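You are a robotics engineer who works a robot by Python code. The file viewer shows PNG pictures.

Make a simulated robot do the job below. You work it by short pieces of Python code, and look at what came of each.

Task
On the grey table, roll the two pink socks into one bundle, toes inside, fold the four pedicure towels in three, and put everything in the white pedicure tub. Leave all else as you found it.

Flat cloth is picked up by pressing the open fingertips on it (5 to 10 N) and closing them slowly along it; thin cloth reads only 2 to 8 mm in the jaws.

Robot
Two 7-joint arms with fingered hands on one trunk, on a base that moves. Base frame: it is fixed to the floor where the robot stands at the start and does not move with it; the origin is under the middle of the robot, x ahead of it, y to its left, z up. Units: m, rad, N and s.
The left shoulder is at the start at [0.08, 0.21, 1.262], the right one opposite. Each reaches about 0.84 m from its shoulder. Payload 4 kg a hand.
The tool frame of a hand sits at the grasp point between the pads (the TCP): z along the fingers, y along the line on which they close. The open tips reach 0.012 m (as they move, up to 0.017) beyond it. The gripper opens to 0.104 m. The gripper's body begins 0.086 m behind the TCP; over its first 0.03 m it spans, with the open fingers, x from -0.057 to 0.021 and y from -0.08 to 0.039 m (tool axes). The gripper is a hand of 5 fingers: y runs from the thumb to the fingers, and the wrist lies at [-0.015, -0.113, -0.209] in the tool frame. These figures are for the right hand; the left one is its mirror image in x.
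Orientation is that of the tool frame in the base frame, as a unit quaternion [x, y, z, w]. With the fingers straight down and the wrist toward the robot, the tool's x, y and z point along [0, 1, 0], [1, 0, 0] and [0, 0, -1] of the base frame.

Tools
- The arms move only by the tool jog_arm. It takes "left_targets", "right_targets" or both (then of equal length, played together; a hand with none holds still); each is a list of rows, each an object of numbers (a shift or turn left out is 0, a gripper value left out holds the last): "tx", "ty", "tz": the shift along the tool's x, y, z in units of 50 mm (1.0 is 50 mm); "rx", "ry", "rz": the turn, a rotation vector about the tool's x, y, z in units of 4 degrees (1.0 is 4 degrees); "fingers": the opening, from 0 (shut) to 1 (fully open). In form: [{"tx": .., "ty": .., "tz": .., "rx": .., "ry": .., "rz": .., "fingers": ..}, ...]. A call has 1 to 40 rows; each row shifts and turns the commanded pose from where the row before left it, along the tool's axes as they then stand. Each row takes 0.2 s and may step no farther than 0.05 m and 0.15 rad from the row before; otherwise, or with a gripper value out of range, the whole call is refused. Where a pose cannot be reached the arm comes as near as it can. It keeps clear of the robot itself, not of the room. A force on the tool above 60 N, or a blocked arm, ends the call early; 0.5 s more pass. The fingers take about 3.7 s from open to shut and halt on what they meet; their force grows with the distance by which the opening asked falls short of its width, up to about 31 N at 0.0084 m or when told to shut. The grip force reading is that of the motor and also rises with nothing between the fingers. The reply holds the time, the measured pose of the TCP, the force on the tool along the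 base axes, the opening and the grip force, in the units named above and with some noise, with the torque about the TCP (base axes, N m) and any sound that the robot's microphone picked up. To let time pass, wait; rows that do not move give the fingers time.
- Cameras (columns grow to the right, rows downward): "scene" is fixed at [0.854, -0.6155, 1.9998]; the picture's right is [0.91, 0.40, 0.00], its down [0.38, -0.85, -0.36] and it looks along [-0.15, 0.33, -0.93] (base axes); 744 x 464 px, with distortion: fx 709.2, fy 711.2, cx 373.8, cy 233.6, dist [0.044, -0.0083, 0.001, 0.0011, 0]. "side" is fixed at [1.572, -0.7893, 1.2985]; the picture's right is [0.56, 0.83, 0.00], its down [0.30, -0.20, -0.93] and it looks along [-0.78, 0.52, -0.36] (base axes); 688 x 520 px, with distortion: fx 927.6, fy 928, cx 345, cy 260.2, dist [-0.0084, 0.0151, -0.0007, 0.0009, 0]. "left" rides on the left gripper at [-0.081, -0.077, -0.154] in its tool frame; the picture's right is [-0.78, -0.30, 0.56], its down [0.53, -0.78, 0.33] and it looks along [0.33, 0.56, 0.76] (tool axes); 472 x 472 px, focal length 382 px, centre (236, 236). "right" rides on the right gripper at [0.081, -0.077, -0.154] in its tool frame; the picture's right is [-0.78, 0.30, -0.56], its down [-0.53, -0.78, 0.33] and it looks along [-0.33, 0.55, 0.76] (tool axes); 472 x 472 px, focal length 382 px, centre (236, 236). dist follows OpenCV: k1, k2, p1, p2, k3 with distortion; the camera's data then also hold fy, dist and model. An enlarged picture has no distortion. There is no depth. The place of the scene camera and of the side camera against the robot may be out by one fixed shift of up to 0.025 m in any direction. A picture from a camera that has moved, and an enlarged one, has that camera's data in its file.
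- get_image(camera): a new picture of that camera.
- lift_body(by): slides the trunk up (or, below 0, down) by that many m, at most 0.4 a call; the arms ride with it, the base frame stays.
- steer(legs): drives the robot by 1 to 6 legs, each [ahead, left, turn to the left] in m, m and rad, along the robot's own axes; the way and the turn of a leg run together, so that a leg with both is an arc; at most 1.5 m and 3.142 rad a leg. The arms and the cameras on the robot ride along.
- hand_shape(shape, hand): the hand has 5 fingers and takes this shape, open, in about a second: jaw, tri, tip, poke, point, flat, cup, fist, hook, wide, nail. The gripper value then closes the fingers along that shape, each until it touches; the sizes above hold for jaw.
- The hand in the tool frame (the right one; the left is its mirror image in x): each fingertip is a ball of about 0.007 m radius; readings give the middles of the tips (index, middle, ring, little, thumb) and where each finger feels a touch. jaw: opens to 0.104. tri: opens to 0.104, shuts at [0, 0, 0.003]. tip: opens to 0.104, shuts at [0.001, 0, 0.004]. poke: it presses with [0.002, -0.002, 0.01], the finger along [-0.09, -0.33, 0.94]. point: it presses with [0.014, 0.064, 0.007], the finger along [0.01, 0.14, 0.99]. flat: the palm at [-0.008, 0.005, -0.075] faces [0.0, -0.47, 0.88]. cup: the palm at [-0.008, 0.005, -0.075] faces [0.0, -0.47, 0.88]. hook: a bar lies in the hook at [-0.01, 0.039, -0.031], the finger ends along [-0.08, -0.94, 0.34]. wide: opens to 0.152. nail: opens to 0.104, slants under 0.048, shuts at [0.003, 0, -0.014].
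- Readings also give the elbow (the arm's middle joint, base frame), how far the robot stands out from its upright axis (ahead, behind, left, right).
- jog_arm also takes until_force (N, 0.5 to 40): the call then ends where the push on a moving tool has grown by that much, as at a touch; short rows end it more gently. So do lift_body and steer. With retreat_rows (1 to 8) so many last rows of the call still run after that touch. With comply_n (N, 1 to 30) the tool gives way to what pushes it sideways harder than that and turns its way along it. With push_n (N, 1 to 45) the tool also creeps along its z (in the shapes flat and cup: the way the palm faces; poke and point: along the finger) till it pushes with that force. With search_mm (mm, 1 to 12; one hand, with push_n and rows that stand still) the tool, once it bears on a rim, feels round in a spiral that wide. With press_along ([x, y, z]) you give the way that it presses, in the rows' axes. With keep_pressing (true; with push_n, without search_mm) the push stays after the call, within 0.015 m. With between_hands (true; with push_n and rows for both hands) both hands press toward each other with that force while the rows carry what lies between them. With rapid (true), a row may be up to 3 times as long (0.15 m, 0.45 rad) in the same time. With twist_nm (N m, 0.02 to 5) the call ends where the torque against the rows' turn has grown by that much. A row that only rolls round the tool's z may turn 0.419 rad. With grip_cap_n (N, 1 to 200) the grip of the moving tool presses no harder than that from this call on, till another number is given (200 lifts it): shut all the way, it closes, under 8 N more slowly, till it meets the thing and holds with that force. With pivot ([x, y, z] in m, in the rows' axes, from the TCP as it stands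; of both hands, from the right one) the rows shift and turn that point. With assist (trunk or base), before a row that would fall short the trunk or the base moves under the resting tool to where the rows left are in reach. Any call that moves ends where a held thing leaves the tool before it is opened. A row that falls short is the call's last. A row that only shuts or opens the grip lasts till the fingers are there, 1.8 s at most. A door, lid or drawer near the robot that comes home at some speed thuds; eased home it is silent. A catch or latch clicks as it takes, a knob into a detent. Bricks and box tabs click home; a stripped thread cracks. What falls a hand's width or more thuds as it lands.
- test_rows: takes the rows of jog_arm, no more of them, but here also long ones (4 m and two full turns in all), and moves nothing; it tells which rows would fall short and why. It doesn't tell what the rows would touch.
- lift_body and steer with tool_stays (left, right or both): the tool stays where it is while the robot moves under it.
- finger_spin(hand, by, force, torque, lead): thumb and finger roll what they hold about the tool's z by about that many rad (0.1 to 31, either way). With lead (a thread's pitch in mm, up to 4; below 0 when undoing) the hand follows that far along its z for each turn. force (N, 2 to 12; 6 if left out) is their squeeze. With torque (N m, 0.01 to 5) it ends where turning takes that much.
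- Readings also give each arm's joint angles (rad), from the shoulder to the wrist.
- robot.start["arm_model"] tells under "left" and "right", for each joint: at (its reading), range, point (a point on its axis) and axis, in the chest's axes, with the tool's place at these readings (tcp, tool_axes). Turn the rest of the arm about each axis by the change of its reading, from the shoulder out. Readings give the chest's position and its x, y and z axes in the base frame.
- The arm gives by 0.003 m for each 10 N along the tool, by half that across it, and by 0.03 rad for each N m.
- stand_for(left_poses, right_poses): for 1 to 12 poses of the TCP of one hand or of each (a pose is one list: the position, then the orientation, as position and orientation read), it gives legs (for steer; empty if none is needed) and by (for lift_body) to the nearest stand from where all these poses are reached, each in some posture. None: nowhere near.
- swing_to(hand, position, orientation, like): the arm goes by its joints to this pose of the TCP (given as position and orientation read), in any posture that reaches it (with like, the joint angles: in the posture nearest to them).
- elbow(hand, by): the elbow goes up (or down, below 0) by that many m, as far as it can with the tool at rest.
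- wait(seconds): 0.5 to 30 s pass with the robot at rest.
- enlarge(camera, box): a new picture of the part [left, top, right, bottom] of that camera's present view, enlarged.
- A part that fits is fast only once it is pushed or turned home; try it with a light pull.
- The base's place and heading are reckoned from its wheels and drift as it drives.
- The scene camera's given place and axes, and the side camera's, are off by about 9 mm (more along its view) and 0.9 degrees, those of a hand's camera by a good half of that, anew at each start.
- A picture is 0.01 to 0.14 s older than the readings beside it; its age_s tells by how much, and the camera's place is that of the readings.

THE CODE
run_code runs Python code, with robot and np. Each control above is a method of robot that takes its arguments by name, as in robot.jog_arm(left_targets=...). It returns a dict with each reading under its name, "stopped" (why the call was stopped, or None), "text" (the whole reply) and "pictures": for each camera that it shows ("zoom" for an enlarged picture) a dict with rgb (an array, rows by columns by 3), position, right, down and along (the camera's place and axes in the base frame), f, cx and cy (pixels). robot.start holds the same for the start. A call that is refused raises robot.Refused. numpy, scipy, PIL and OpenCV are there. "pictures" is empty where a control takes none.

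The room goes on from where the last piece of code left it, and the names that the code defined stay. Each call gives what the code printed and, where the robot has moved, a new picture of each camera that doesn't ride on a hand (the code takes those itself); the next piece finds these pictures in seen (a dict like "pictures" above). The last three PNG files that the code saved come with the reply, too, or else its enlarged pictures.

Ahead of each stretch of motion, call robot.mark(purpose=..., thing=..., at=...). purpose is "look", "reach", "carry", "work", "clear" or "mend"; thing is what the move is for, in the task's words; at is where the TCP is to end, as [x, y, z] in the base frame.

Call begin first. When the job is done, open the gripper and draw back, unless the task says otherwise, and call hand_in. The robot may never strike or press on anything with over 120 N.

Request:
begin()

```text
The code runs in /workdir/runs/start0.
time_s: 0.0
left_position: [0.5563, 0.0319, 0.998]
left_orientation: [0.707, 0.707, 0.0, -0.001]
left_ft_force: [0.0, 0.0, 0.0]
left_ft_torque: [0.0, 0.0, 0.0]
left_grip_width: 0.1037
left_finger_force: 0.0
left_shape: jaw
left_fingertips: [[-0.006, 0.0583, 0.0034], [0.0101, 0.059, 0.0029], [0.028, 0.06, 0.0005], [0.0432, 0.0568, -0.0195], [0.0002, -0.0592, 0.0015]]
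left_joint angles: [-0.363, 0.658, -0.086, 1.557, -0.211, -1.618, 0.37]
left_elbow: [0.238, 0.152, 1.013]
right_position: [0.3575, -0.3403, 1.0183]
right_orientation: [0.707, 0.707, 0.0, -0.001]
right_ft_force: [0.0, 0.0, 0.0]
right_ft_torque: [0.0, 0.0, 0.0]
right_grip_width: 0.1037
right_finger_force: 0.0
right_shape: jaw
right_fingertips: [[0.0058, 0.0585, 0.0031], [-0.0102, 0.0597, 0.0038], [-0.0283, 0.0591, -0.0001], [-0.044, 0.0569, -0.0187], [-0.0006, -0.0591, 0.0016]]
right_joint angles: [1.634, 0.501, -1.035, 2.26, 0.745, -1.773, -0.082]
right_elbow: [0.054, -0.344, 0.994]
trunk travel left (down, up): [-0.637, 0.203]
robot x, y, heading: [0.0015, 0.0042, -0.001]
stands out: [0.63, 0.27, 0.29, 0.42]
chest position: [0.0026, -0.0012, 1.262]
chest axes: [[1.0, 0.0, -0.002], [0.0, 1.0, 0.001], [0.002, -0.001, 1.0]]
at 0 s; pictures: scene, side
```

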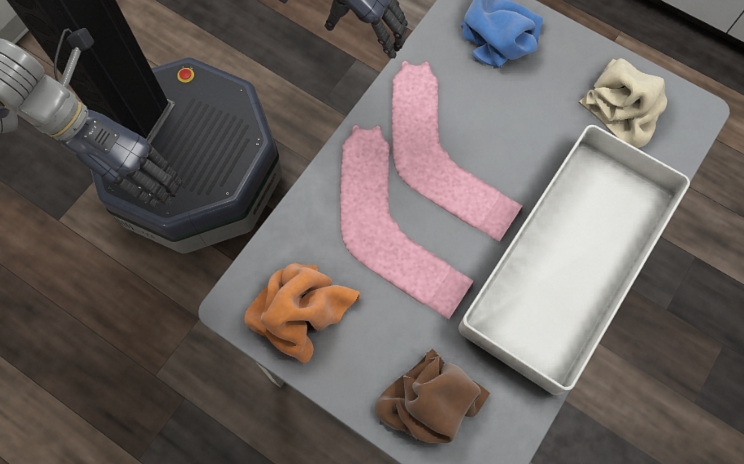

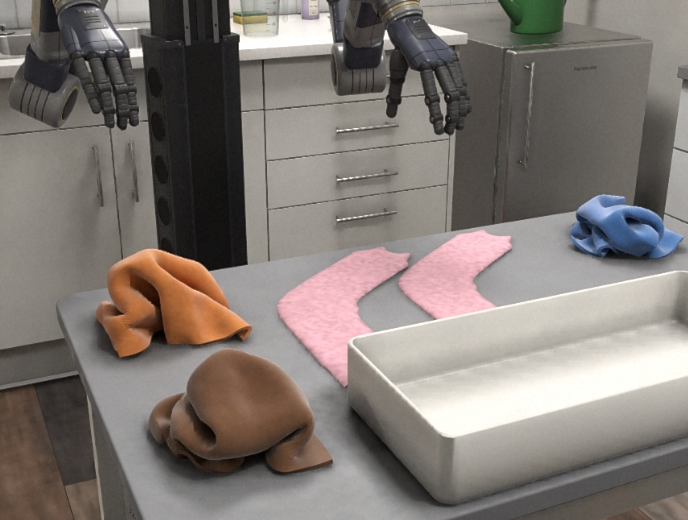

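```python
import numpy as np, cv2
from PIL import Image
print(robot.start.keys())
for k,v in robot.start['pictures'].items():
    print(k,{kk:(vv if kk!='rgb' else vv.shape) for kk,vv in v.items()})
print(robot.start['arm_model'])
l=robot.get_image(camera='left'); r=robot.get_image(camera='right')
print(l['text'])
Image.fromarray(np.hstack([l['pictures']['left']['rgb'],r['pictures']['right']['rgb']])).save('hands.png')
for k,v in list(l['pictures'].items())+list(r['pictures'].items()):
    print(k,{kk:(vv if kk!='rgb' else vv.shape) for kk,vv in v.items()})
```

```text
dict_keys(['stopped', 'text', 'time_s', 'left_position', 'left_orientation', 'left_ft_force', 'left_ft_torque', 'left_grip_width', 'left_finger_force', 'left_shape', 'left_fingertips', 'left_joint angles', 'left_elbow', 'right_position', 'right_orientation', 'right_ft_force', 'right_ft_torque', 'right_grip_width', 'right_finger_force', 'right_shape', 'right_fingertips', 'right_joint angles', 'right_elbow', 'trunk travel left (down, up)', 'robot x, y, heading', 'stands out', 'chest position', 'chest axes', 'pictures', 'arm_model'])
scene {'position': array([ 0.854 , -0.6155,  1.9998]), 'right': array([0.9144, 0.4049, 0.    ]), 'down': array([ 0.3772, -0.852 , -0.3631]), 'along': array([-0.147 ,  0.332 , -0.9318]), 'f': 709.2, 'cx': 373.8, 'cy': 233.6, 'fy': 711.2, 'dist': array([ 0.044 , -0.0083,  0.001 ,  0.0011,  0.    ]), 'model': 'radial', 'age_s': 0.117, 'rgb': (464, 744, 3)}
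right {'position': array([ 0.2807, -0.2594,  1.1731]), 'right': array([ 0.2974, -0.7777,  0.5539]), 'down': array([-0.7779, -0.5338, -0.3316]), 'along': array([ 0.5536, -0.3323, -0.7636]), 'f': 382.5, 'cx': 236.0, 'cy': 236.0, 'age_s': 0.113, 'rgb': (472, 472, 3)}
left {'position': array([ 0.48  , -0.0494,  1.1525]), 'right': array([-0.2969, -0.7753, -0.5575]), 'down': array([-0.7774,  0.5353, -0.3305]), 'along': array([ 0.5546,  0.3353, -0.7616]), 'f': 382.5, 'cx': 236.0, 'cy': 236.0, 'age_s': 0.126, 'rgb': (472, 472, 3)}
side {'position': array([ 1.572 , -0.7893,  1.2985]), 'right': array([0.5556, 0.8314, 0.    ]), 'down': array([ 0.3012, -0.2013, -0.9321]), 'along': array([-0.775 ,  0.5179, -0.3623]), 'f': 927.6, 'cx': 345.0, 'cy': 260.2, 'fy': 928.0, 'dist': array([-0.0084,  0.0151, -0.0007,  0.0009,  0.    ]), 'model': 'radial', 'age_s': 0.125, 'rgb': (520, 688, 3)}
{'left': {'at': [-0.36233, 0.65851, -0.08482, 1.55683, -0.21066, -1.61844, 0.37001], 'range': [[-1.8675, 1.8675], [-1.15192, 2.16421], [-2.56563, 2.56563], [0.03491, 2.56563], [-2.86234, 2.86234], [-2.00713, 2.00713], [-3.00197, 3.00197]], 'point': [[0.0773, 0.2113, 0.07], [0.0774, 0.2112, 0.0], [0.1291, 0.1916, -0.071], [0.2355, 0.1531, -0.249], [0.2927, 0.1227, -0.1754], [0.4383, 0.0491, -0.0529], [0.4805, 0.049, -0.1087]], 'axis': [[-0.002, 0.001, 1.0], [-0.3544, -0.9351, 0.0002], [-0.5739, 0.2177, 0.7895], [-0.4157, -0.908, -0.0518], [-0.7135, 0.3608, -0.6006], [-0.2885, -0.9324, -0.2175], [-0.6038, 0.0009, 0.7971]], 'slides': [False, False, False, False, False, False, False], 'tcp': [0.5522, 0.0339, -0.2618], 'tool_axes': [[0.0003, 1.0, -0.0009], [1.0, -0.0003, 0.0025], [0.0025, -0.0009, -1.0]]}, 'right': {'at': [1.63345, 0.50021, -1.03446, 2.26038, 0.74578, -1.77273, -0.08273], 'range': [[-1.8675,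 1.8675], [-1.15192, 2.16421], [-2.56563, 2.56563], [0.03491, 2.56563], [-2.86234, 2.86234], [-2.00713, 2.00713], [-3.00197, 3.00197]], 'point': [[0.0773, -0.2087, 0.0705], [0.0774, -0.2088, 0.0005], [0.0749, -0.2519, -0.0785], [0.0524, -0.3426, -0.2676], [0.1054, -0.3366, -0.1853], [0.2396, -0.3533, -0.0326], [0.2818, -0.3533, -0.0884]], 'axis': [[0.002, -0.001, -1.0], [-0.998, 0.0626, -0.0021], [-0.0283, -0.4795, -0.8771], [-0.558, -0.7204, 0.4119], [0.6578, -0.0815, 0.7488], [-0.0666, -0.9965, -0.0499], [0.603, -0.0004, -0.7977]], 'slides': [False, False, False, False, False, False, False], 'tcp': [0.3534, -0.3383, -0.2416], 'tool_axes': [[0.0007, 1.0, 0.0001], [1.0, -0.0007, 0.0015], [0.0015, 0.0001, -1.0]]}}
taken
left {'position': array([ 0.48  , -0.0494,  1.1525]), 'right': array([-0.2969, -0.7753, -0.5575]), 'down': array([-0.7774,  0.5353, -0.3305]), 'along': array([ 0.5546,  0.3353, -0.7616]), 'f': 382.5, 'cx': 236.0, 'cy': 236.0, 'age_s': 0.126, 'rgb': (472, 472, 3)}
right {'position': array([ 0.2807, -0.2594,  1.1731]), 'right': array([ 0.2974, -0.7777,  0.5539]), 'down': array([-0.7779, -0.5338, -0.3316]), 'along': array([ 0.5536, -0.3323, -0.7636]), 'f': 382.5, 'cx': 236.0, 'cy': 236.0, 'age_s': 0.113, 'rgb': (472, 472, 3)}
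at 0 s; pictures: hands.png
```

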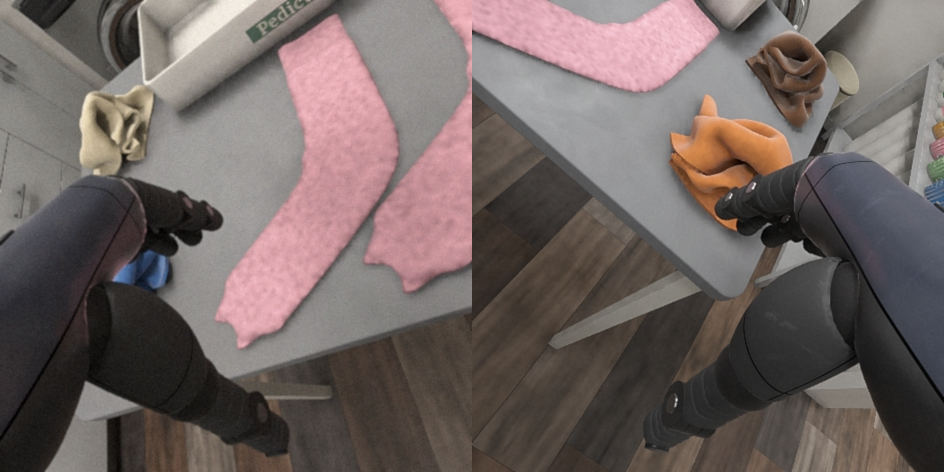

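```python
a=robot.enlarge(camera='scene',box=[320,40,540,330])
print({kk:(vv if kk!='rgb' else vv.shape) for kk,vv in a['pictures']['zoom'].items()})
Image.fromarray(a['pictures']['zoom']['rgb']).save('z1.png')
b=robot.enlarge(camera='scene',box=[180,220,520,464])
Image.fromarray(b['pictures']['zoom']['rgb']).save('z2.png')
c=robot.enlarge(camera='scene',box=[430,0,744,220])
Image.fromarray(c['pictures']['zoom']['rgb']).save('z3.png')
print(b['pictures']['zoom']['rgb'].shape,c['pictures']['zoom']['rgb'].shape)
```

```text
{'position': array([ 0.854 , -0.6155,  1.9998]), 'right': array([0.9144, 0.4049, 0.    ]), 'down': array([ 0.3772, -0.852 , -0.3631]), 'along': array([-0.147 ,  0.332 , -0.9318]), 'f': 1134.8, 'cx': 282.3, 'cy': 308.1, 'age_s': 0.117, 'rgb': (462, 744, 3)}
(462, 744, 3) (462, 744, 3)
at 0 s; pictures: z1.png, z2.png, z3.png
```

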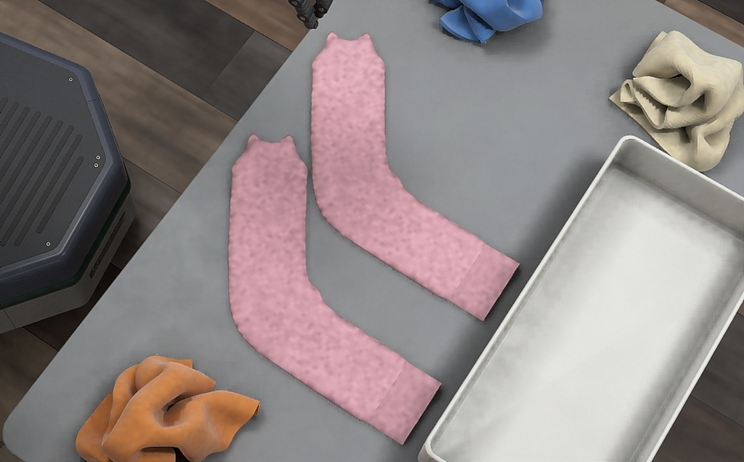

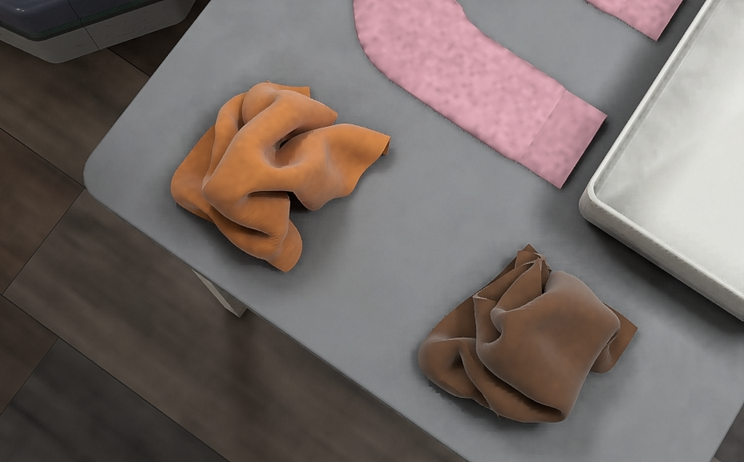

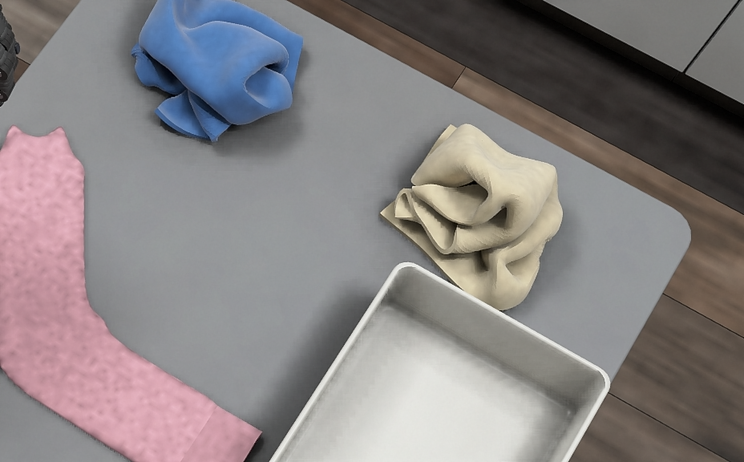

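```python
from scipy.spatial.transform import Rotation as Rot
def ray(c,u,v):
    if 'dist' in c and c.get('dist') is not None:
        K=np.array([[c['f'],0,c['cx']],[0,c.get('fy',c['f']),c['cy']],[0,0,1.]])
        p=cv2.undistortPoints(np.array([[[u,v]]],float),K,np.array(c['dist'],float))[0,0]
    else:
        p=np.array([(u-c['cx'])/c['f'],(v-c['cy'])/c['f']])
    d=p[0]*np.array(c['right'])+p[1]*np.array(c['down'])+np.array(c['along'])
    return np.array(c['position']),d/np.linalg.norm(d)
def onz(c,u,v,z):
    o,d=ray(c,u,v); return o+d*(z-o[2])/d[2]
def proj(c,P):
    P=np.atleast_2d(P)-np.array(c['position'])
    x=P@np.array(c['right']);y=P@np.array(c['down']);z=P@np.array(c['along'])
    x=x/z;y=y/z
    if 'dist' in c and c.get('dist') is not None:
        k1,k2,p1,p2,k3=c['dist'];r2=x*x+y*y;f=1+k1*r2+k2*r2*r2+k3*r2**3
        x,y=x*f+2*p1*x*y+p2*(r2+2*x*x),y*f+p1*(r2+2*y*y)+2*p2*x*y
    return np.stack([x*c['f']+c['cx'],y*c.get('fy',c['f'])+c['cy']],1)
def tri(*obs):
    A=np.zeros((3,3));b=np.zeros(3);R=[]
    for c,u,v in obs:
        o,d=ray(c,u,v);M=np.eye(3)-np.outer(d,d);A+=M;b+=M@o;R.append((o,d))
    p=np.linalg.solve(A,b)
    return p,[round(float(np.linalg.norm(np.cross(p-o,d))),4) for o,d in R]
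S0=robot.start['pictures']
sc,sd,cl,cr=S0['scene'],S0['side'],S0['left'],S0['right']
z1=a['pictures']['zoom']
print('sockL toe tip1',tri((z1,333,33),(sd,484,230),(cl,216,320)), tri((z1,333,33),(cl,240,348)))
print('sockL toe tip2',tri((z1,367,34),(sd,512,237),(cl,216,320)), tri((z1,367,34),(cl,216,320)))
print('toe1',tri((z1,333,33),(sd,484,230),(cl,240,348)))
print('sockR toe 1',tri((z1,253,135),(sd,383,247),(cl,407,292)))
print('sockR toe 2',tri((z1,291,136),(sd,410,254),(cl,365,262)))
print('cuffL 1',tri((z1,519,264),(cl,278,48)),tri((z1,485,320),(cl,336,14)))
print('cuffR',tri((z1,404,444),(cr,719-472,32)))
```

```text
sockL toe tip1 (array([0.60370837, 0.12108491, 0.85913036]), [0.0199, 0.0236, 0.0199]) (array([0.58914275, 0.11946281, 0.86935583]), [0.0091, 0.0091])
sockL toe tip2 (array([0.62817469, 0.14832881, 0.83839737]), [0.0159, 0.0113, 0.0093]) (array([0.62591136, 0.13756117, 0.86462896]), [0.009, 0.009])
toe1 (array([0.58942734, 0.12978408, 0.84153145]), [0.0164, 0.0123, 0.0087])
sockR toe 1 (array([ 0.55977931, -0.03162619,  0.83951125]), [0.0138, 0.0163, 0.011])
sockR toe 2 (array([ 0.59952036, -0.01456761,  0.83814466]), [0.0137, 0.0157, 0.0096])
cuffL 1 (array([ 0.89007467, -0.05466116,  0.85344001]), [0.0007, 0.0007]) (array([ 0.87932508, -0.12656482,  0.84423898]), [0.0006, 0.0006])
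cuffR (array([ 0.84855205, -0.29579002,  0.84309319]), [0.0045, 0.0045])
at 0 s; pictures: none, as the robot has not moved
```

```python
def topview(c,z,xr=(0.4,1.25),yr=(-0.7,0.6),res=0.00125,grid=True):
    # image: up = +x, left=+y
    xs=np.arange(xr[1],xr[0],-res); ys=np.arange(yr[1],yr[0],-res)
    X,Y=np.meshgrid(xs,ys,indexing='ij')
    P=np.stack([X.ravel(),Y.ravel(),np.full(X.size,z)],1)
    uv=proj(c,P).reshape(X.shape+(2,)).astype(np.float32)
    im=cv2.remap(c['rgb'],uv[...,0],uv[...,1],cv2.INTER_CUBIC)
    im=np.ascontiguousarray(im)
    if grid:
        st=0.1 if res>0.0007 else 0.05
        ov=im.copy()
        for x in np.arange(np.ceil(xr[0]/st)*st,xr[1],st):
            r=int(round((xr[1]-x)/res)); cv2.line(ov,(0,r),(im.shape[1],r),(255,255,0),1); cv2.putText(im,'%.2f'%x,(2,r-2),0,0.4,(255,0,0),1);cv2.putText(ov,'%.2f'%x,(2,r-2),0,0.4,(255,0,0),1)
        for y in np.arange(np.ceil(yr[0]/st)*st,yr[1],st):
            r=int(round((yr[1]-y)/res)); cv2.line(ov,(r,0),(r,im.shape[0]),(255,255,0),1); cv2.putText(im,'%.2f'%y,(r+2,12),0,0.4,(255,0,0),1);cv2.putText(ov,'%.2f'%y,(r+2,12),0,0.4,(255,0,0),1)
        im=cv2.addWeighted(ov,0.35,im,0.65,0)
    return im
def save(im,n): Image.fromarray(np.ascontiguousarray(im)).save(n)
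save(topview(sc,0.84),'top.png')
e1=robot.enlarge(camera='side',box=[0,0,200,150])['pictures']['zoom']
e2=robot.enlarge(camera='side',box=[320,0,520,150])['pictures']['zoom']
e3=robot.enlarge(camera='scene',box=[60,100,240,220])['pictures']['zoom']
e4=robot.enlarge(camera='scene',box=[280,0,460,120])['pictures']['zoom']
def tips(rd,h):
    R=Rot.from_quat(rd[h+'_orientation']); return R.apply(np.array(rd[h+'_fingertips']))+np.array(rd[h+'_position'])
def draw(c,P,col=(255,0,0)):
    im=c['rgb'].copy()
    for u,v in proj(c,P): cv2.circle(im,(int(round(u)),int(round(v))),3,col,1)
    return im
T=np.vstack([tips(robot.start,'left'),tips(robot.start,'right')])
save(np.hstack([draw(e1,T),draw(e2,T)]),'c1.png'); save(np.hstack([draw(e3,T),draw(e4,T)]),'c2.png')
for e in (e1,e2,e3,e4): print(proj(e,T).round(0).tolist())
```

```text
[[1550.0, 471.0], [1582.0, 465.0], [1617.0, 454.0], [1643.0, 399.0], [1385.0, 410.0], [504.0, 441.0], [467.0, 448.0], [420.0, 444.0], [374.0, 400.0], [379.0, 385.0]]
[[451.0, 471.0], [483.0, 465.0], [519.0, 454.0], [545.0, 399.0], [286.0, 410.0], [-597.0, 441.0], [-635.0, 448.0], [-681.0, 444.0], [-728.0, 400.0], [-722.0, 384.0]]
[[1327.0, -115.0], [1343.0, -144.0], [1362.0, -178.0], [1371.0, -235.0], [1086.0, -221.0], [501.0, 394.0], [484.0, 430.0], [457.0, 465.0], [419.0, 479.0], [233.0, 296.0]]
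[[482.0, 269.0], [498.0, 240.0], [516.0, 206.0], [525.0, 148.0], [240.0, 163.0], [-347.0, 780.0], [-364.0, 817.0], [-392.0, 852.0], [-430.0, 866.0], [-616.0, 682.0]]
at 0 s; pictures: top.png, c1.png, c2.png
```

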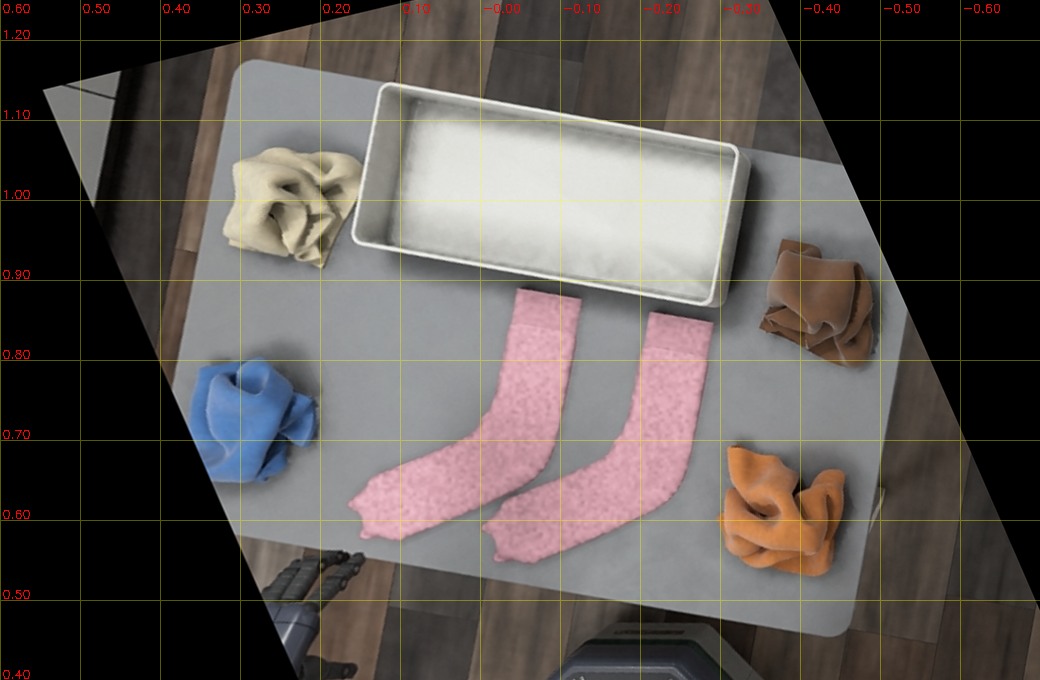

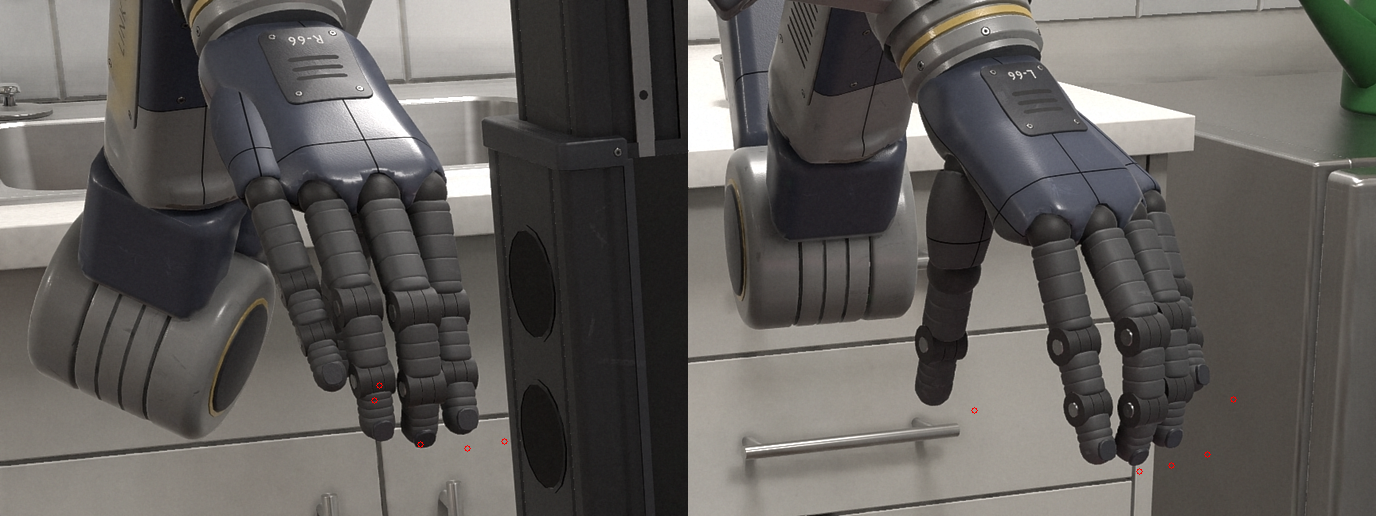

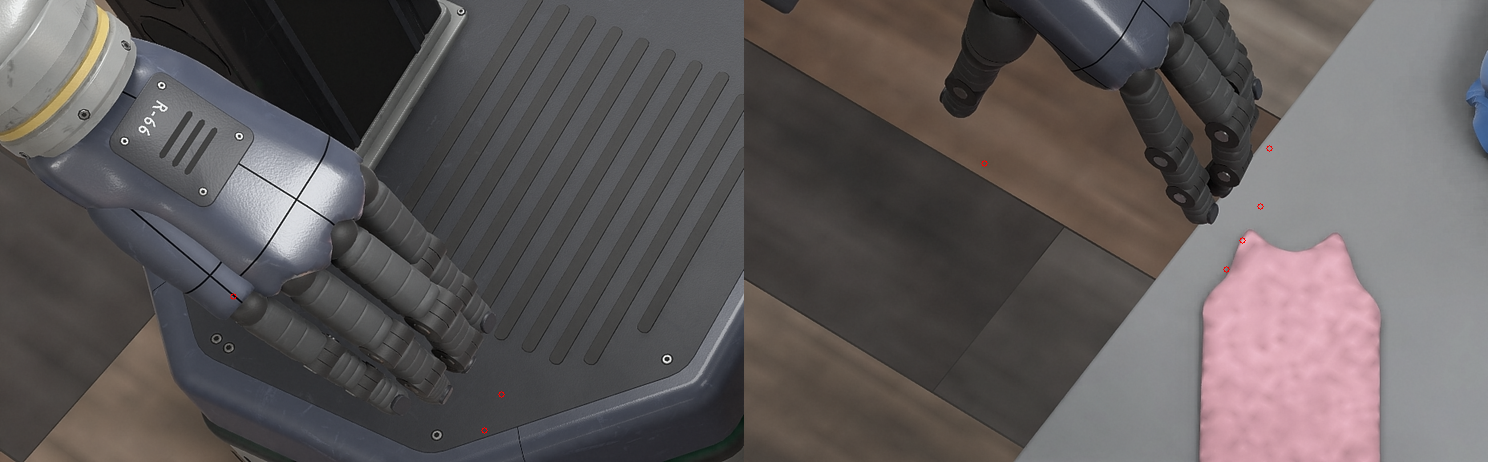

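```python
from scipy.optimize import least_squares
def corr(c,p):
    c=dict(c); R=Rot.from_rotvec(p[3:6])
    c['position']=np.array(c['position'])+p[:3]
    for k in ('right','down','along'): c[k]=R.apply(np.array(c[k]))
    return c
TL=tips(robot.start,'left');TR=tips(robot.start,'right')
known=[('side',e1,TR[0],461,418),('side',e1,TR[1],422,431),('side',e1,TR[2],378,425),('side',e1,TR[3],329,374),
('side',e2,TL[0],410,447),('side',e2,TL[1],445,448),('side',e2,TL[2],480,433),('side',e2,TL[3],508,373),('side',e2,TL[4],244,388),
('scene',e3,TR[0],483,319),('scene',e3,TR[1],463,358),('scene',e3,TR[2],440,390),('scene',e3,TR[3],392,400),
('scene',e4,TL[0],461,210),('scene',e4,TL[1],478,183),('scene',e4,TL[4],214,100)]
shared=[[('scene',z1,333,33),('side',sd,484,230),('left',cl,240,348)],
[('scene',z1,367,34),('side',sd,512,237),('left',cl,216,320)],
[('scene',z1,253,135),('side',sd,383,247),('left',cl,407,292)],
[('scene',z1,291,136),('side',sd,410,254),('left',cl,365,262)],
[('scene',z1,519,264),('left',cl,278,48)],[('scene',z1,485,320),('left',cl,336,14)],
[('scene',z1,404,444),('right',cr,247,32)],
]
shared_free=[[('scene',b['pictures']['zoom'],390,137),('side',sd,251,328),('right',cr,235,95)],
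[('scene',b['pictures']['zoom'],638,328),('side',sd,332,461)],]
names=['scene','side','left','right']
def res(x):
    P={n:x[6*i:6*i+6] for i,n in enumerate(names)}; zt=x[24]; r=[]
    for n,c,X,u,v in known: r+=list((proj(corr(c,P[n]),X)[0]-[u,v])/4)
    k=25
    for s in shared:
        X=np.array([x[k],x[k+1],zt+0.004]);k+=2
        for n,c,u,v in s: r+=list((proj(corr(c,P[n]),X)[0]-[u,v])/1.5)
    for s in shared_free:
        X=x[k:k+3];k+=3
        for n,c,u,v in s: r+=list((proj(corr(c,P[n]),X)[0]-[u,v])/2)
    for n in names:
        f=n in('scene','side')
        r+=list(P[n][:3]/(0.016 if f else 0.004))+list(P[n][3:]/(0.011 if f else 0.006))
    return np.array(r)
x0=np.r_[np.zeros(24),0.84]
for s in shared: x0=np.r_[x0,onz(s[0][1],s[0][2],s[0][3],0.84)[:2]]
for s in shared_free: x0=np.r_[x0,onz(s[0][1],s[0][2],s[0][3],0.85)]
sol=least_squares(res,x0,loss='soft_l1')
np.set_printoptions(precision=4,suppress=True,linewidth=160)
print(sol.x[:24].reshape(4,6),sol.x[24],sol.x[25:]); print(res(sol.x).round(1))
CP={n:sol.x[6*i:6*i+6] for i,n in enumerate(names)}
ZT=sol.x[24]
save(topview(corr(sc,CP['scene']),ZT),'top.png')
save(topview(corr(sd,CP['side']),ZT),'top2.png')
```

```text
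[[ 0.0097 -0.0112  0.0078 -0.0092 -0.0156  0.0082]
 [ 0.0021  0.0069 -0.0001 -0.0032 -0.0063 -0.0071]
 [-0.0033 -0.004   0.0017  0.0002  0.0063 -0.0026]
 [-0.0013 -0.0011 -0.0016 -0.0006  0.0024 -0.0023]] 0.8179340909772974 [ 0.5999  0.1334  0.6399  0.1505  0.5709 -0.0333  0.6118 -0.0165  0.916  -0.0589  0.9033 -0.1372  0.8748 -0.3056  0.7166 -0.3308  0.8335  0.9813 -0.3939
  0.8229]
[-0.1  0.4  0.2 -0.9 -0.5 -0.5 -0.   1.2  0.4  0.5 -0.3 -1.3 -0.  -0.4 -0.6  0.9  0.8 -0.  -0.7  0.2 -0.  -0.7 -1.1 -0.1  1.3  0.7 -0.3  0.  -0.4 -0.4  1.8
  0.3 -0.7  0.5  0.1  0.8 -0.9  0.   0.2  0.4 -0.7 -0.3 -0.6  0.1  0.2 -0.6  0.6  0.3  0.6 -0.1 -0.2 -0.3  0.4 -0.2  0.2 -0.3  0.6  0.4  0.9  3.3 -0.1 -0.5
  0.  -0.6  0.1 -0.2  0.3  0.2  0.2  0.3 -0.  -0.5 -0.5  0.2  0.  -0.  -0.   0.   0.6 -0.7  0.5 -0.8 -1.4  0.7  0.1  0.4 -0.  -0.3 -0.6 -0.6 -0.8 -1.   0.4
  0.   1.  -0.4 -0.3 -0.3 -0.4 -0.1  0.4 -0.4]
at 0 s; pictures: top.png, top2.png
```

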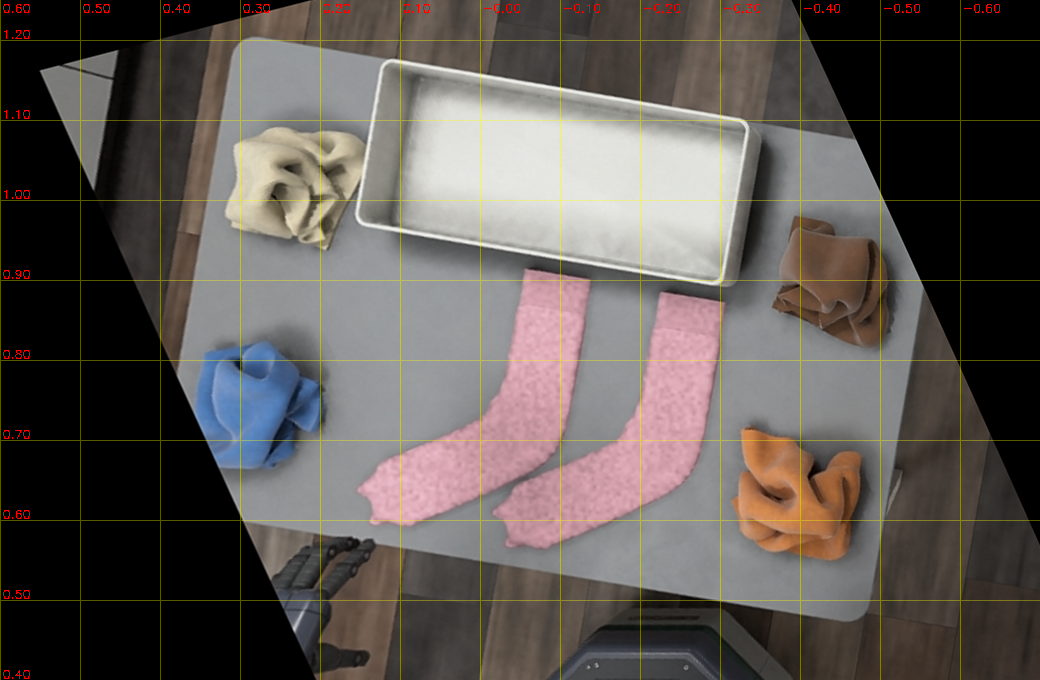

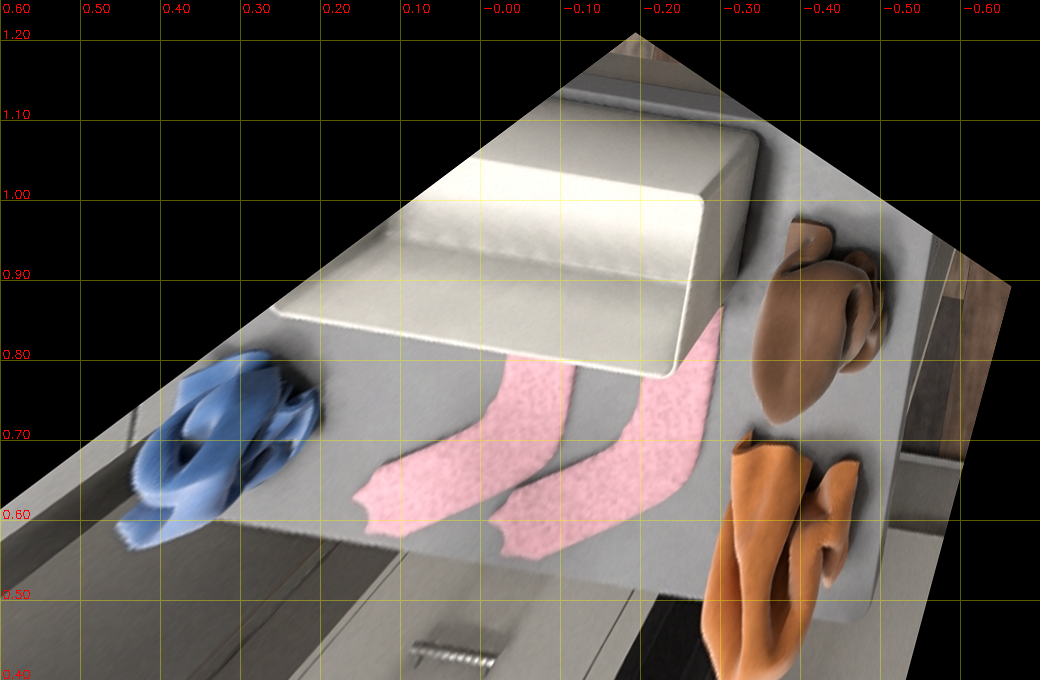

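```python
import time
scc=corr(sc,CP['scene']); sdc=corr(sd,CP['side'])
def zoom(cam,box):
    z=robot.enlarge(camera=cam,box=[int(v) for v in box])['pictures']['zoom']
    return corr(z,CP[cam])
# table edges
A=[onz(scc,u,v,ZT) for u,v in [(202,303),(437,0)]]
print(A, np.degrees(np.arctan2(*(A[1]-A[0])[[1,0]])))
# tub rim corners
for nm,o in dict(nearR=((scc,462,322),(sdc,350,340)),farR=((scc,568,391),(sdc,448,436))).items(): print(nm,tri(*o))
zt1=zoom('side',[330,260,688,520]); save(zt1['rgb'],'z1.png')
zt2=zoom('side',[250,200,530,400]); save(zt2['rgb'],'z2.png')
AM=robot.start['arm_model']
def fk(h,q):
    m=AM[h]; T=np.eye(4); pts=[]
    for i in range(7):
        ax=np.array(m['axis'][i]);ax=ax/np.linalg.norm(ax);p=np.array(m['point'][i])
        pts.append(T[:3,:3]@p+T[:3,3])
        R=Rot.from_rotvec(ax*(q[i]-m['at'][i])).as_matrix()
        Ti=np.eye(4);Ti[:3,:3]=R;Ti[:3,3]=p-R@p
        T=T@Ti
    p=T[:3,:3]@np.array(m['tcp'])+T[:3,3]
    R=T[:3,:3]@np.array(m['tool_axes']).T
    return p,R,np.array(pts)
print(fk('left',robot.start['left_joint angles'])[:2])
```

```text
[array([ 0.4758, -0.456 ,  0.8179]), array([0.6004, 0.2961, 0.8179])] 80.59641096574448
nearR (array([ 0.8948, -0.3179,  0.8864]), [0.0024, 0.0024])
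farR (array([ 1.0845, -0.3511,  0.8874]), [0.0021, 0.0021])
(array([ 0.552 ,  0.0334, -0.2619]), array([[ 0.0018,  1.    ,  0.003 ],
       [ 1.    , -0.0018,  0.    ],
       [ 0.    ,  0.003 , -1.    ]]))
at 0 s; pictures: z1.png, z2.png
```

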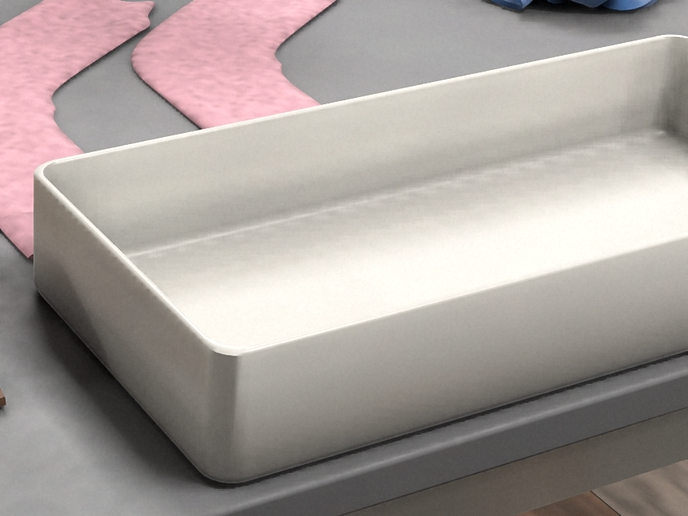

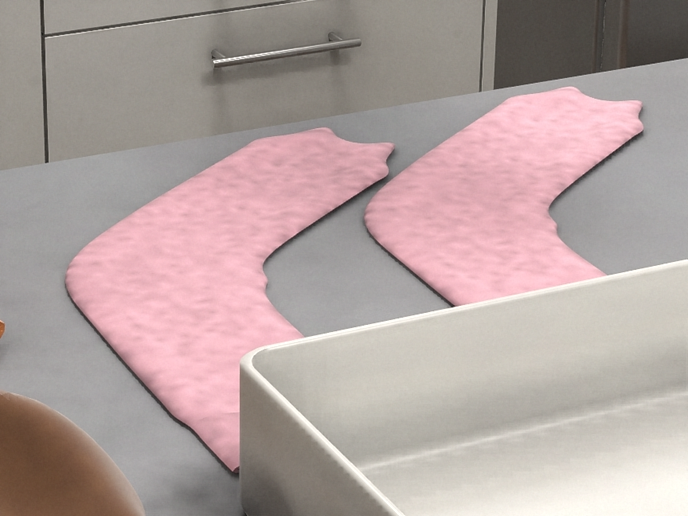

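```python
TH=np.radians(-9.4); O=np.array([0.5445,-0.040,ZT]); RT=Rot.from_euler('z',TH)
def T2B(p): return RT.apply(np.array(p,float))+O
def B2T(p): return RT.inv().apply(np.array(p,float)-O)
R0=Rot.from_matrix(np.array([[0,1,0],[1,0,0],[0,0,-1.]]).T)
def ori(yaw=0,pitch=0,roll=0):
    # table-frame orientation. yaw: heading of tool y; pitch>0: wrist goes forward/up (fingers point back); roll>0: wrist leans to the right (-v)
    return Rot.from_euler('z',yaw,degrees=True)*Rot.from_euler('y',pitch,degrees=True)*Rot.from_euler('x',roll,degrees=True)*R0
def ttop(c,w=0.0,ur=(-0.08,0.66),vr=(-0.5,0.5),res=0.001,st=0.05,grid=True):
    us=np.arange(ur[1],ur[0],-res); vs=np.arange(vr[1],vr[0],-res)
    U,V=np.meshgrid(us,vs,indexing='ij')
    P=T2B(np.stack([U.ravel(),V.ravel(),np.full(U.size,w)],1))
    uv=proj(c,P).reshape(U.shape+(2,)).astype(np.float32)
    im=np.ascontiguousarray(cv2.remap(c['rgb'],uv[...,0],uv[...,1],cv2.INTER_CUBIC))
    if grid:
        ov=im.copy()
        for x in np.arange(np.ceil(ur[0]/st)*st,ur[1],st):
            r=int(round((ur[1]-x)/res)); cv2.line(ov,(0,r),(im.shape[1],r),(255,255,0),1)
        for y in np.arange(np.ceil(vr[0]/st)*st,vr[1],st):
            r=int(round((vr[1]-y)/res)); cv2.line(ov,(r,0),(r,im.shape[0]),(255,255,0),1)
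        im=cv2.addWeighted(ov,0.25,im,0.75,0)
        for x in np.arange(np.ceil(ur[0]/st)*st,ur[1],st):
            r=int(round((ur[1]-x)/res)); cv2.putText(im,'%.2f'%(x+1e-9),(2,r+4),0,0.38,(255,0,0),1)
        for y in np.arange(np.ceil(vr[0]/st)*st,vr[1],st):
            r=int(round((vr[1]-y)/res)); cv2.putText(im,'%.2f'%(y+1e-9),(r-16,12),0,0.38,(255,0,0),1)
    return im
save(ttop(scc),'top.png')
for u,v in [(462,322),(568,391),(688,180),(590,126)]: print(B2T(onz(scc,u,v,0.887)))
def ik(h,p,R,q0=None,n=6):
    m=AM[h]; lo,hi=np.array(m['range']).T; best=None
    rng=np.random.default_rng(0)
    for k in range(n):
        q=np.array(m['at']) if (k==0 and q0 is None) else (np.array(q0) if k==0 else np.clip(np.array(m['at'])+rng.normal(0,0.7,7),lo+.05,hi-.05))
        def f(q):
            pp,RR,_=fk(h,q)
            return np.r_[(pp-p)*100,Rot.from_matrix(RR@R.as_matrix().T).as_rotvec()*20,0.03*((q-(lo+hi)/2)/((hi-lo)/2))**3]
        s=least_squares(f,np.clip(q,lo+.021,hi-.021),bounds=(lo+.02,hi-.02),max_nfev=60)
        e=np.linalg.norm(s.fun[:6])
        if best is None or e<best[0]: best=(e,s.x)
        if e<0.05: break
    return best
def reach(h,pT,R,d,cz,v0=0):
    p=np.array(pT)+[d,-v0,ZT-cz]
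    e,q=ik(h,p,R); lo,hi=np.array(AM[h]['range']).T
    return round(e,2),round(float(np.min(np.minimum(q-lo,hi-q))),2)
tests=[('left',(0.05,0.13,0.005),ori(-60)),('left',(0.06,0.1,0.02),ori(-60,-35)),('left',(0.06,0.1,0.02),ori(-60,45)),('right',(0.3,-0.18,0.005),ori(0)),('left',(0.3,0,0.03),ori(0,45)),('left',(0.3,0,0.03),ori(0,-35)),('left',(0.49,0.15,0.02),ori(0)),('left',(0.49,0.15,0.02),ori(-60)),('left',(0.04,0.15,0.005),ori(0)),('right',(0.04,-0.15,0.005),ori(0)),('left',(0.45,0.34,0.03),ori(0))]
t=time.time()
for d in (0.2,0.26):
  for cz in (1.2,1.28):
    print(d,cz,[reach(h,p,R,d,cz) for h,p,R in tests])
print(time.time()-t)
```

```text
[ 0.3903 -0.2195  0.0691]
[ 0.5828 -0.2206  0.0691]
[0.5834 0.2125 0.0691]
[0.3944 0.2125 0.0691]
0.2 1.2 [(np.float64(0.0), 0.28), (np.float64(0.0), 0.49), (np.float64(0.0), 0.12), (np.float64(0.0), 0.73), (np.float64(0.0), 0.17), (np.float64(0.0), 0.92), (np.float64(0.0), 0.86), (np.float64(0.0), 0.21), (np.float64(0.0), 0.17), (np.float64(0.0), 0.17), (np.float64(0.0), 0.82)]
0.2 1.28 [(np.float64(0.0), 0.53), (np.float64(0.0), 0.55), (np.float64(0.0), 0.08), (np.float64(0.0), 0.97), (np.float64(0.0), 0.4), (np.float64(0.0), 1.17), (np.float64(0.0), 0.64), (np.float64(1.22), 0.02), (np.float64(0.0), 0.35), (np.float64(0.0), 0.18), (np.float64(0.0), 0.81)]
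0.26 1.2 [(np.float64(0.0), 0.43), (np.float64(0.0), 0.63), (np.float64(0.0), 0.11), (np.float64(0.0), 0.8), (np.float64(0.0), 0.06), (np.float64(0.0), 1.08), (np.float64(0.0), 0.35), (np.float64(3.4), 0.02), (np.float64(0.0), 0.25), (np.float64(0.0), 0.25), (np.float64(0.0), 0.6)]
0.26 1.28 [(np.float64(0.0), 0.64), (np.float64(0.0), 0.72), (np.float64(0.0), 0.1), (np.float64(0.0), 1.03), (np.float64(1.3), 0.02), (np.float64(0.0), 1.2), (np.float64(0.72), 0.02), (np.float64(5.19), 0.02), (np.float64(0.0), 0.51), (np.float64(0.0), 0.51), (np.float64(0.0), 0.33)]
4.0141825675964355
at 0 s; pictures: top.png
```

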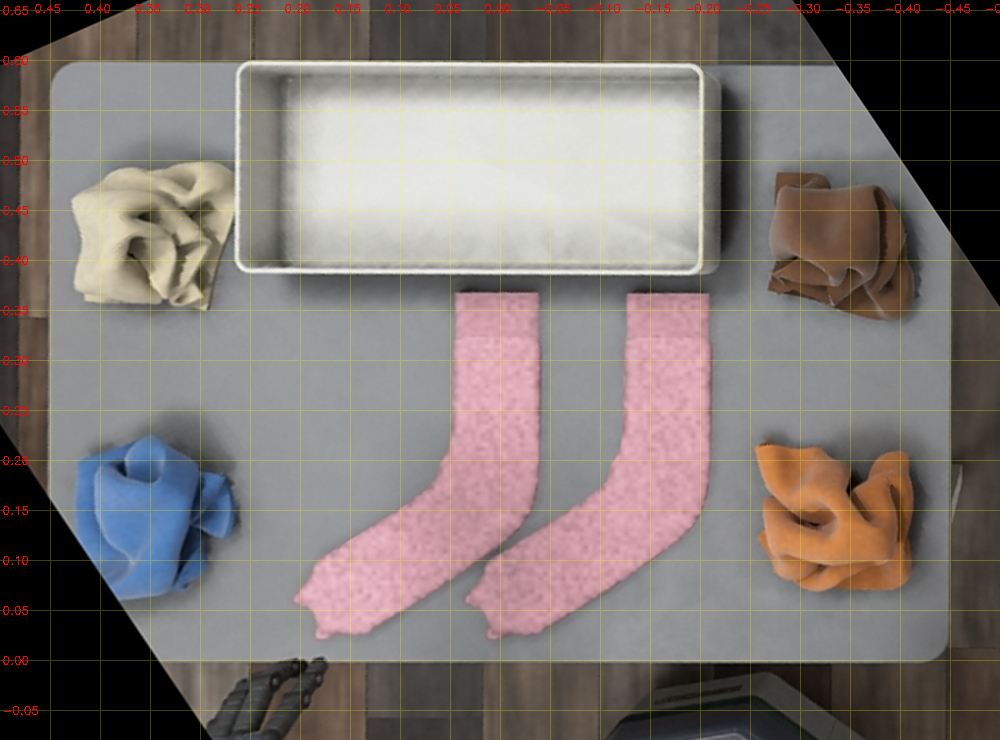

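```python
from scipy.interpolate import PchipInterpolator, CubicSpline
from scipy.spatial.transform import Slerp
print('column foot',onz(scc,172,103,0.3),onz(scc,150,138,0.3),onz(scc,172,103,0.2), 'base front',onz(scc,270,150,0.25),onz(scc,240,222,0.25))
print('column in side',[tri((sdc,240,40),(scc,110,0))])
TH0,O0,RT0=TH,O.copy(),RT
def toT(c,RTx,Ox):
    c=dict(c); c['position']=RTx.inv().apply(np.array(c['position'])-Ox)
    for k in ('right','down','along'): c[k]=RTx.inv().apply(np.array(c[k]))
    return c
def fixT(c,n): return toT(corr(c,CP[n]),RT0,O0)
def cam(n,box=None):
    if box is None: c=robot.get_image(camera=n)['pictures'][n]
    else: c=robot.enlarge(camera=n,box=[int(v) for v in box])['pictures']['zoom']
    return fixT(c,n) if n in('scene','side') else toT(c,RT,O)
CT={'scene':fixT(sc,'scene'),'side':fixT(sd,'side')}
def zoomat(n,P,half=0.15):
    c=CT[n]; u,v=proj(c,P)[0]; d=np.linalg.norm(np.array(P)-c['position']); r=half*c['f']/d
    H,W=c['rgb'].shape[:2]; rx=min(r*W/H,W/2); r=min(r,H/2)
    u=np.clip(u,rx,W-rx); v=np.clip(v,r,H-r)
    return cam(n,[u-rx,v-r,u+rx,v+r])
def ttop(c,w=0.0,ur=(-0.08,0.66),vr=(-0.5,0.5),res=0.001,st=0.05,grid=True):
    us=np.arange(ur[1],ur[0],-res); vs=np.arange(vr[1],vr[0],-res)
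    U,V=np.meshgrid(us,vs,indexing='ij')
    P=np.stack([U.ravel(),V.ravel(),np.full(U.size,w)],1)
    uv=proj(c,P).reshape(U.shape+(2,)).astype(np.float32)
    im=np.ascontiguousarray(cv2.remap(c['rgb'],uv[...,0],uv[...,1],cv2.INTER_CUBIC))
    if grid:
        ov=im.copy()
        for x in np.arange(np.ceil(ur[0]/st)*st,ur[1],st):
            r=int(round((ur[1]-x)/res)); cv2.line(ov,(0,r),(im.shape[1],r),(255,255,0),1)
        for y in np.arange(np.ceil(vr[0]/st)*st,vr[1],st):
            r=int(round((vr[1]-y)/res)); cv2.line(ov,(r,0),(r,im.shape[0]),(255,255,0),1)
        im=cv2.addWeighted(ov,0.22,im,0.78,0)
        for x in np.arange(np.ceil(ur[0]/st)*st,ur[1],st):
            r=int(round((ur[1]-x)/res)); cv2.putText(im,'%.2f'%(x+1e-9),(2,r+4),0,0.38,(255,0,0),1)
        for y in np.arange(np.ceil(vr[0]/st)*st,vr[1],st):
            r=int(round((vr[1]-y)/res)); cv2.putText(im,'%.2f'%(y+1e-9),(r-16,12),0,0.38,(255,0,0),1)
    return im
ST=dict(robot.start)
def upd(r):
    ST.update({k:v for k,v in r.items() if k!='pictures'}); return r
def pose(h): return B2T(ST[h+'_position']), RT.inv()*Rot.from_quat(ST[h+'_orientation'])
def tipsT(h):
    p,R=pose(h); return R.apply(np.array(ST[h+'_fingertips']))+p
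def ypr(R): return (R*R0.inv()).as_euler('ZYX',degrees=True)
def status():
    print('t',ST['time_s'],'stopped',ST['stopped'])
    for h in('left','right'):
        p,R=pose(h)
        print(h,'p',p.round(4),'ypr',ypr(R).round(1),'F',RT.inv().apply(ST[h+'_ft_force']).round(1),'w',ST[h+'_grip_width'],'gf',ST[h+'_finger_force'],'tipw',tipsT(h)[:,2].round(4),'q',np.round(ST[h+'_joint angles'],2))
GR={'left':1.0,'right':1.0}
def mkpath(h,wps,start=None):
    # wps: (pos,Rot,grip,nrows)
    p0,Rr=start if start is not None else pose(h)
    P=[p0];Rs=[Rr];G=[GR[h]];t=[0]
    for p,R,g,n in wps:
        P.append(P[-1] if p is None else np.array(p,float));Rs.append(Rs[-1] if R is None else R);G.append(G[-1] if g is None else g);t.append(t[-1]+n)
    ts=np.arange(0,t[-1]+1)
    Pi=PchipInterpolator(t,np.array(P))(ts) if len(t)>2 else np.array(P[0])+np.outer(ts/t[-1],P[1]-P[0])
    Ri=Slerp(t,Rot.concatenate(Rs))(ts); Gi=np.interp(ts,t,G)
    return Pi,Ri,Gi
def torows(Pi,Ri,Gi):
    rows=[]
    for i in range(1,len(Pi)):
        d=Ri[i-1].inv().apply(Pi[i]-Pi[i-1])/0.05; r=np.degrees((Ri[i-1].inv()*Ri[i]).as_rotvec())/4
        row=dict(tx=float(d[0]),ty=float(d[1]),tz=float(d[2]),rx=float(r[0]),ry=float(r[1]),rz=float(r[2]))
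        if abs(Gi[i]-Gi[i-1])>1e-9: row['fingers']=float(np.clip(Gi[i],0,1))
        rows.append(row)
    return rows
def build(L,Rr):
    kw={};ends={}
    for h,w in(('left',L),('right',Rr)):
        if w:
            Pi,Ri,Gi=mkpath(h,w); kw[h+'_targets']=torows(Pi,Ri,Gi); ends[h]=Gi[-1]
    n=max(len(v) for v in kw.values())
    for k in kw: kw[k]+= [dict(tx=0.)]*(n-len(kw[k]))
    for k in kw:
        m=max(np.linalg.norm([r.get('tx',0),r.get('ty',0),r.get('tz',0)]) for r in kw[k]); a=max(np.linalg.norm([r.get('rx',0),r.get('ry',0),r.get('rz',0)]) for r in kw[k])
        if m>1 or a>2.14: print('big step',k,m,a)
    return kw,ends
def test(L=None,R=None):
    kw,_=build(L,R); r=robot.test_rows(**kw); print(r['text'])
def go(L=None,R=None,show=True,**opt):
    kw,ends=build(L,R)
    r=upd(robot.jog_arm(**kw,**opt)); GR.update(ends)
    extra=[l for l in r['text'].split('\n') if not any(l.startswith(x) for x in('time_s','left_position','left_orientation','left_ft','left_grip_w','left_finger_f','left_shape','left_fingertips','left_joint','left_elbow','right_position','right_orientation','right_ft','right_grip_w','right_finger_f','right_shape','right_fingertips','right_joint','right_elbow','trunk travel','robot x','stands out','chest'))]
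    if show: print(extra); status()
    return r
def mark(purpose,thing,pT): robot.mark(purpose=purpose,thing=thing,at=[float(x) for x in T2B(pT)])
status()
```

```text
column foot [-0.0423  0.0775  0.3   ] [-0.0418 -0.0405  0.3   ] [-0.0953  0.1187  0.2   ] base front [0.2485 0.0822 0.25  ] [ 0.2738 -0.1401  0.25  ]
column in side [(array([ 0.1952, -0.0893,  1.0698]), [0.0307, 0.0307])]
t 0.0 stopped None
left p [-0.0001  0.0729  0.1801] ypr [9.4 0.1 0.1] F [0. 0. 0.] w 0.1037 gf 0.0 tipw [0.1766 0.1771 0.1795 0.1995 0.1786] q [-0.36  0.66 -0.09  1.56 -0.21 -1.62  0.37]
right p [-0.1354 -0.3268  0.2004] ypr [9.4 0.1 0.1] F [0. 0. 0.] w 0.1037 gf 0.0 tipw [0.1972 0.1965 0.2003 0.2189 0.1988] q [ 1.63  0.5  -1.03  2.26  0.74 -1.77 -0.08]
at 0 s; pictures: none, as the robot has not moved
```

```python
mark('reach','pink socks',(0.36,0.02,0.18))
r=upd(robot.steer(legs=[[0.345,0.012,-0.163]]))
print(r['text']); status()
x,y,th=r['robot x, y, heading']; print(B2T([x,y,0]),np.degrees(th))
```

```text
time_s: 3.1
left_position: [0.8925, -0.0768, 0.9981]
left_orientation: [0.764, 0.645, 0.0, -0.001]
left_ft_force: [0.4, -1.3, 1.5]
left_ft_torque: [0.25, 0.14, 0.17]
left_grip_width: 0.1037
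left_finger_force: 0.1
left_shape: jaw
left_fingertips: [[-0.006, 0.0583, 0.0034], [0.0101, 0.059, 0.0029], [0.028, 0.06, 0.0005], [0.0432, 0.0568, -0.0195], [0.0002, -0.0592, 0.0015]]
left_joint angles: [-0.363, 0.66, -0.086, 1.555, -0.211, -1.62, 0.37]
left_elbow: [0.598, 0.095, 1.013]
right_position: [0.6347, -0.4105, 1.0184]
right_orientation: [0.764, 0.645, 0.0, -0.002]
right_ft_force: [-2.1, -2.1, 1.1]
right_ft_torque: [0.38, -0.12, 0.14]
right_grip_width: 0.1037
right_finger_force: 0.1
right_shape: jaw
right_fingertips: [[0.0058, 0.0585, 0.0031], [-0.0102, 0.0597, 0.0038], [-0.0283, 0.0591, -0.0001], [-0.044, 0.0569, -0.0187], [-0.0006, -0.0591, 0.0016]]
right_joint angles: [1.632, 0.501, -1.033, 2.26, 0.747, -1.773, -0.08]
right_elbow: [0.335, -0.364, 0.994]
trunk travel left (down, up): [-0.637, 0.203]
robot x, y, heading: [0.3406, -0.0179, -0.163]
stands out: [0.63, 0.27, 0.29, 0.42]
chest position: [0.3409, -0.0174, 1.2621]
chest axes: [[0.9861, -0.166, -0.002], [0.166, 0.9861, 0.001], [0.0018, -0.0013, 1.0]]
t 3.1 stopped None
left p [0.3493 0.0205 0.1802] ypr [-0.3  0.1  0.1] F [ 0.6 -1.2  1.5] w 0.1037 gf 0.1 tipw [0.1767 0.1772 0.1796 0.1996 0.1788] q [-0.36  0.66 -0.09  1.56 -0.21 -1.62  0.37]
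right p [ 0.1495 -0.3508  0.2005] ypr [-0.3  0.2  0.1] F [-1.7 -2.4  1.1] w 0.1037 gf 0.1 tipw [0.1972 0.1965 0.2003 0.2189 0.199 ] q [ 1.63  0.5  -1.03  2.26  0.75 -1.77 -0.08]
[-0.2048 -0.0115 -0.8179] -9.33921206063242
at 3 s; pictures: scene, side
```

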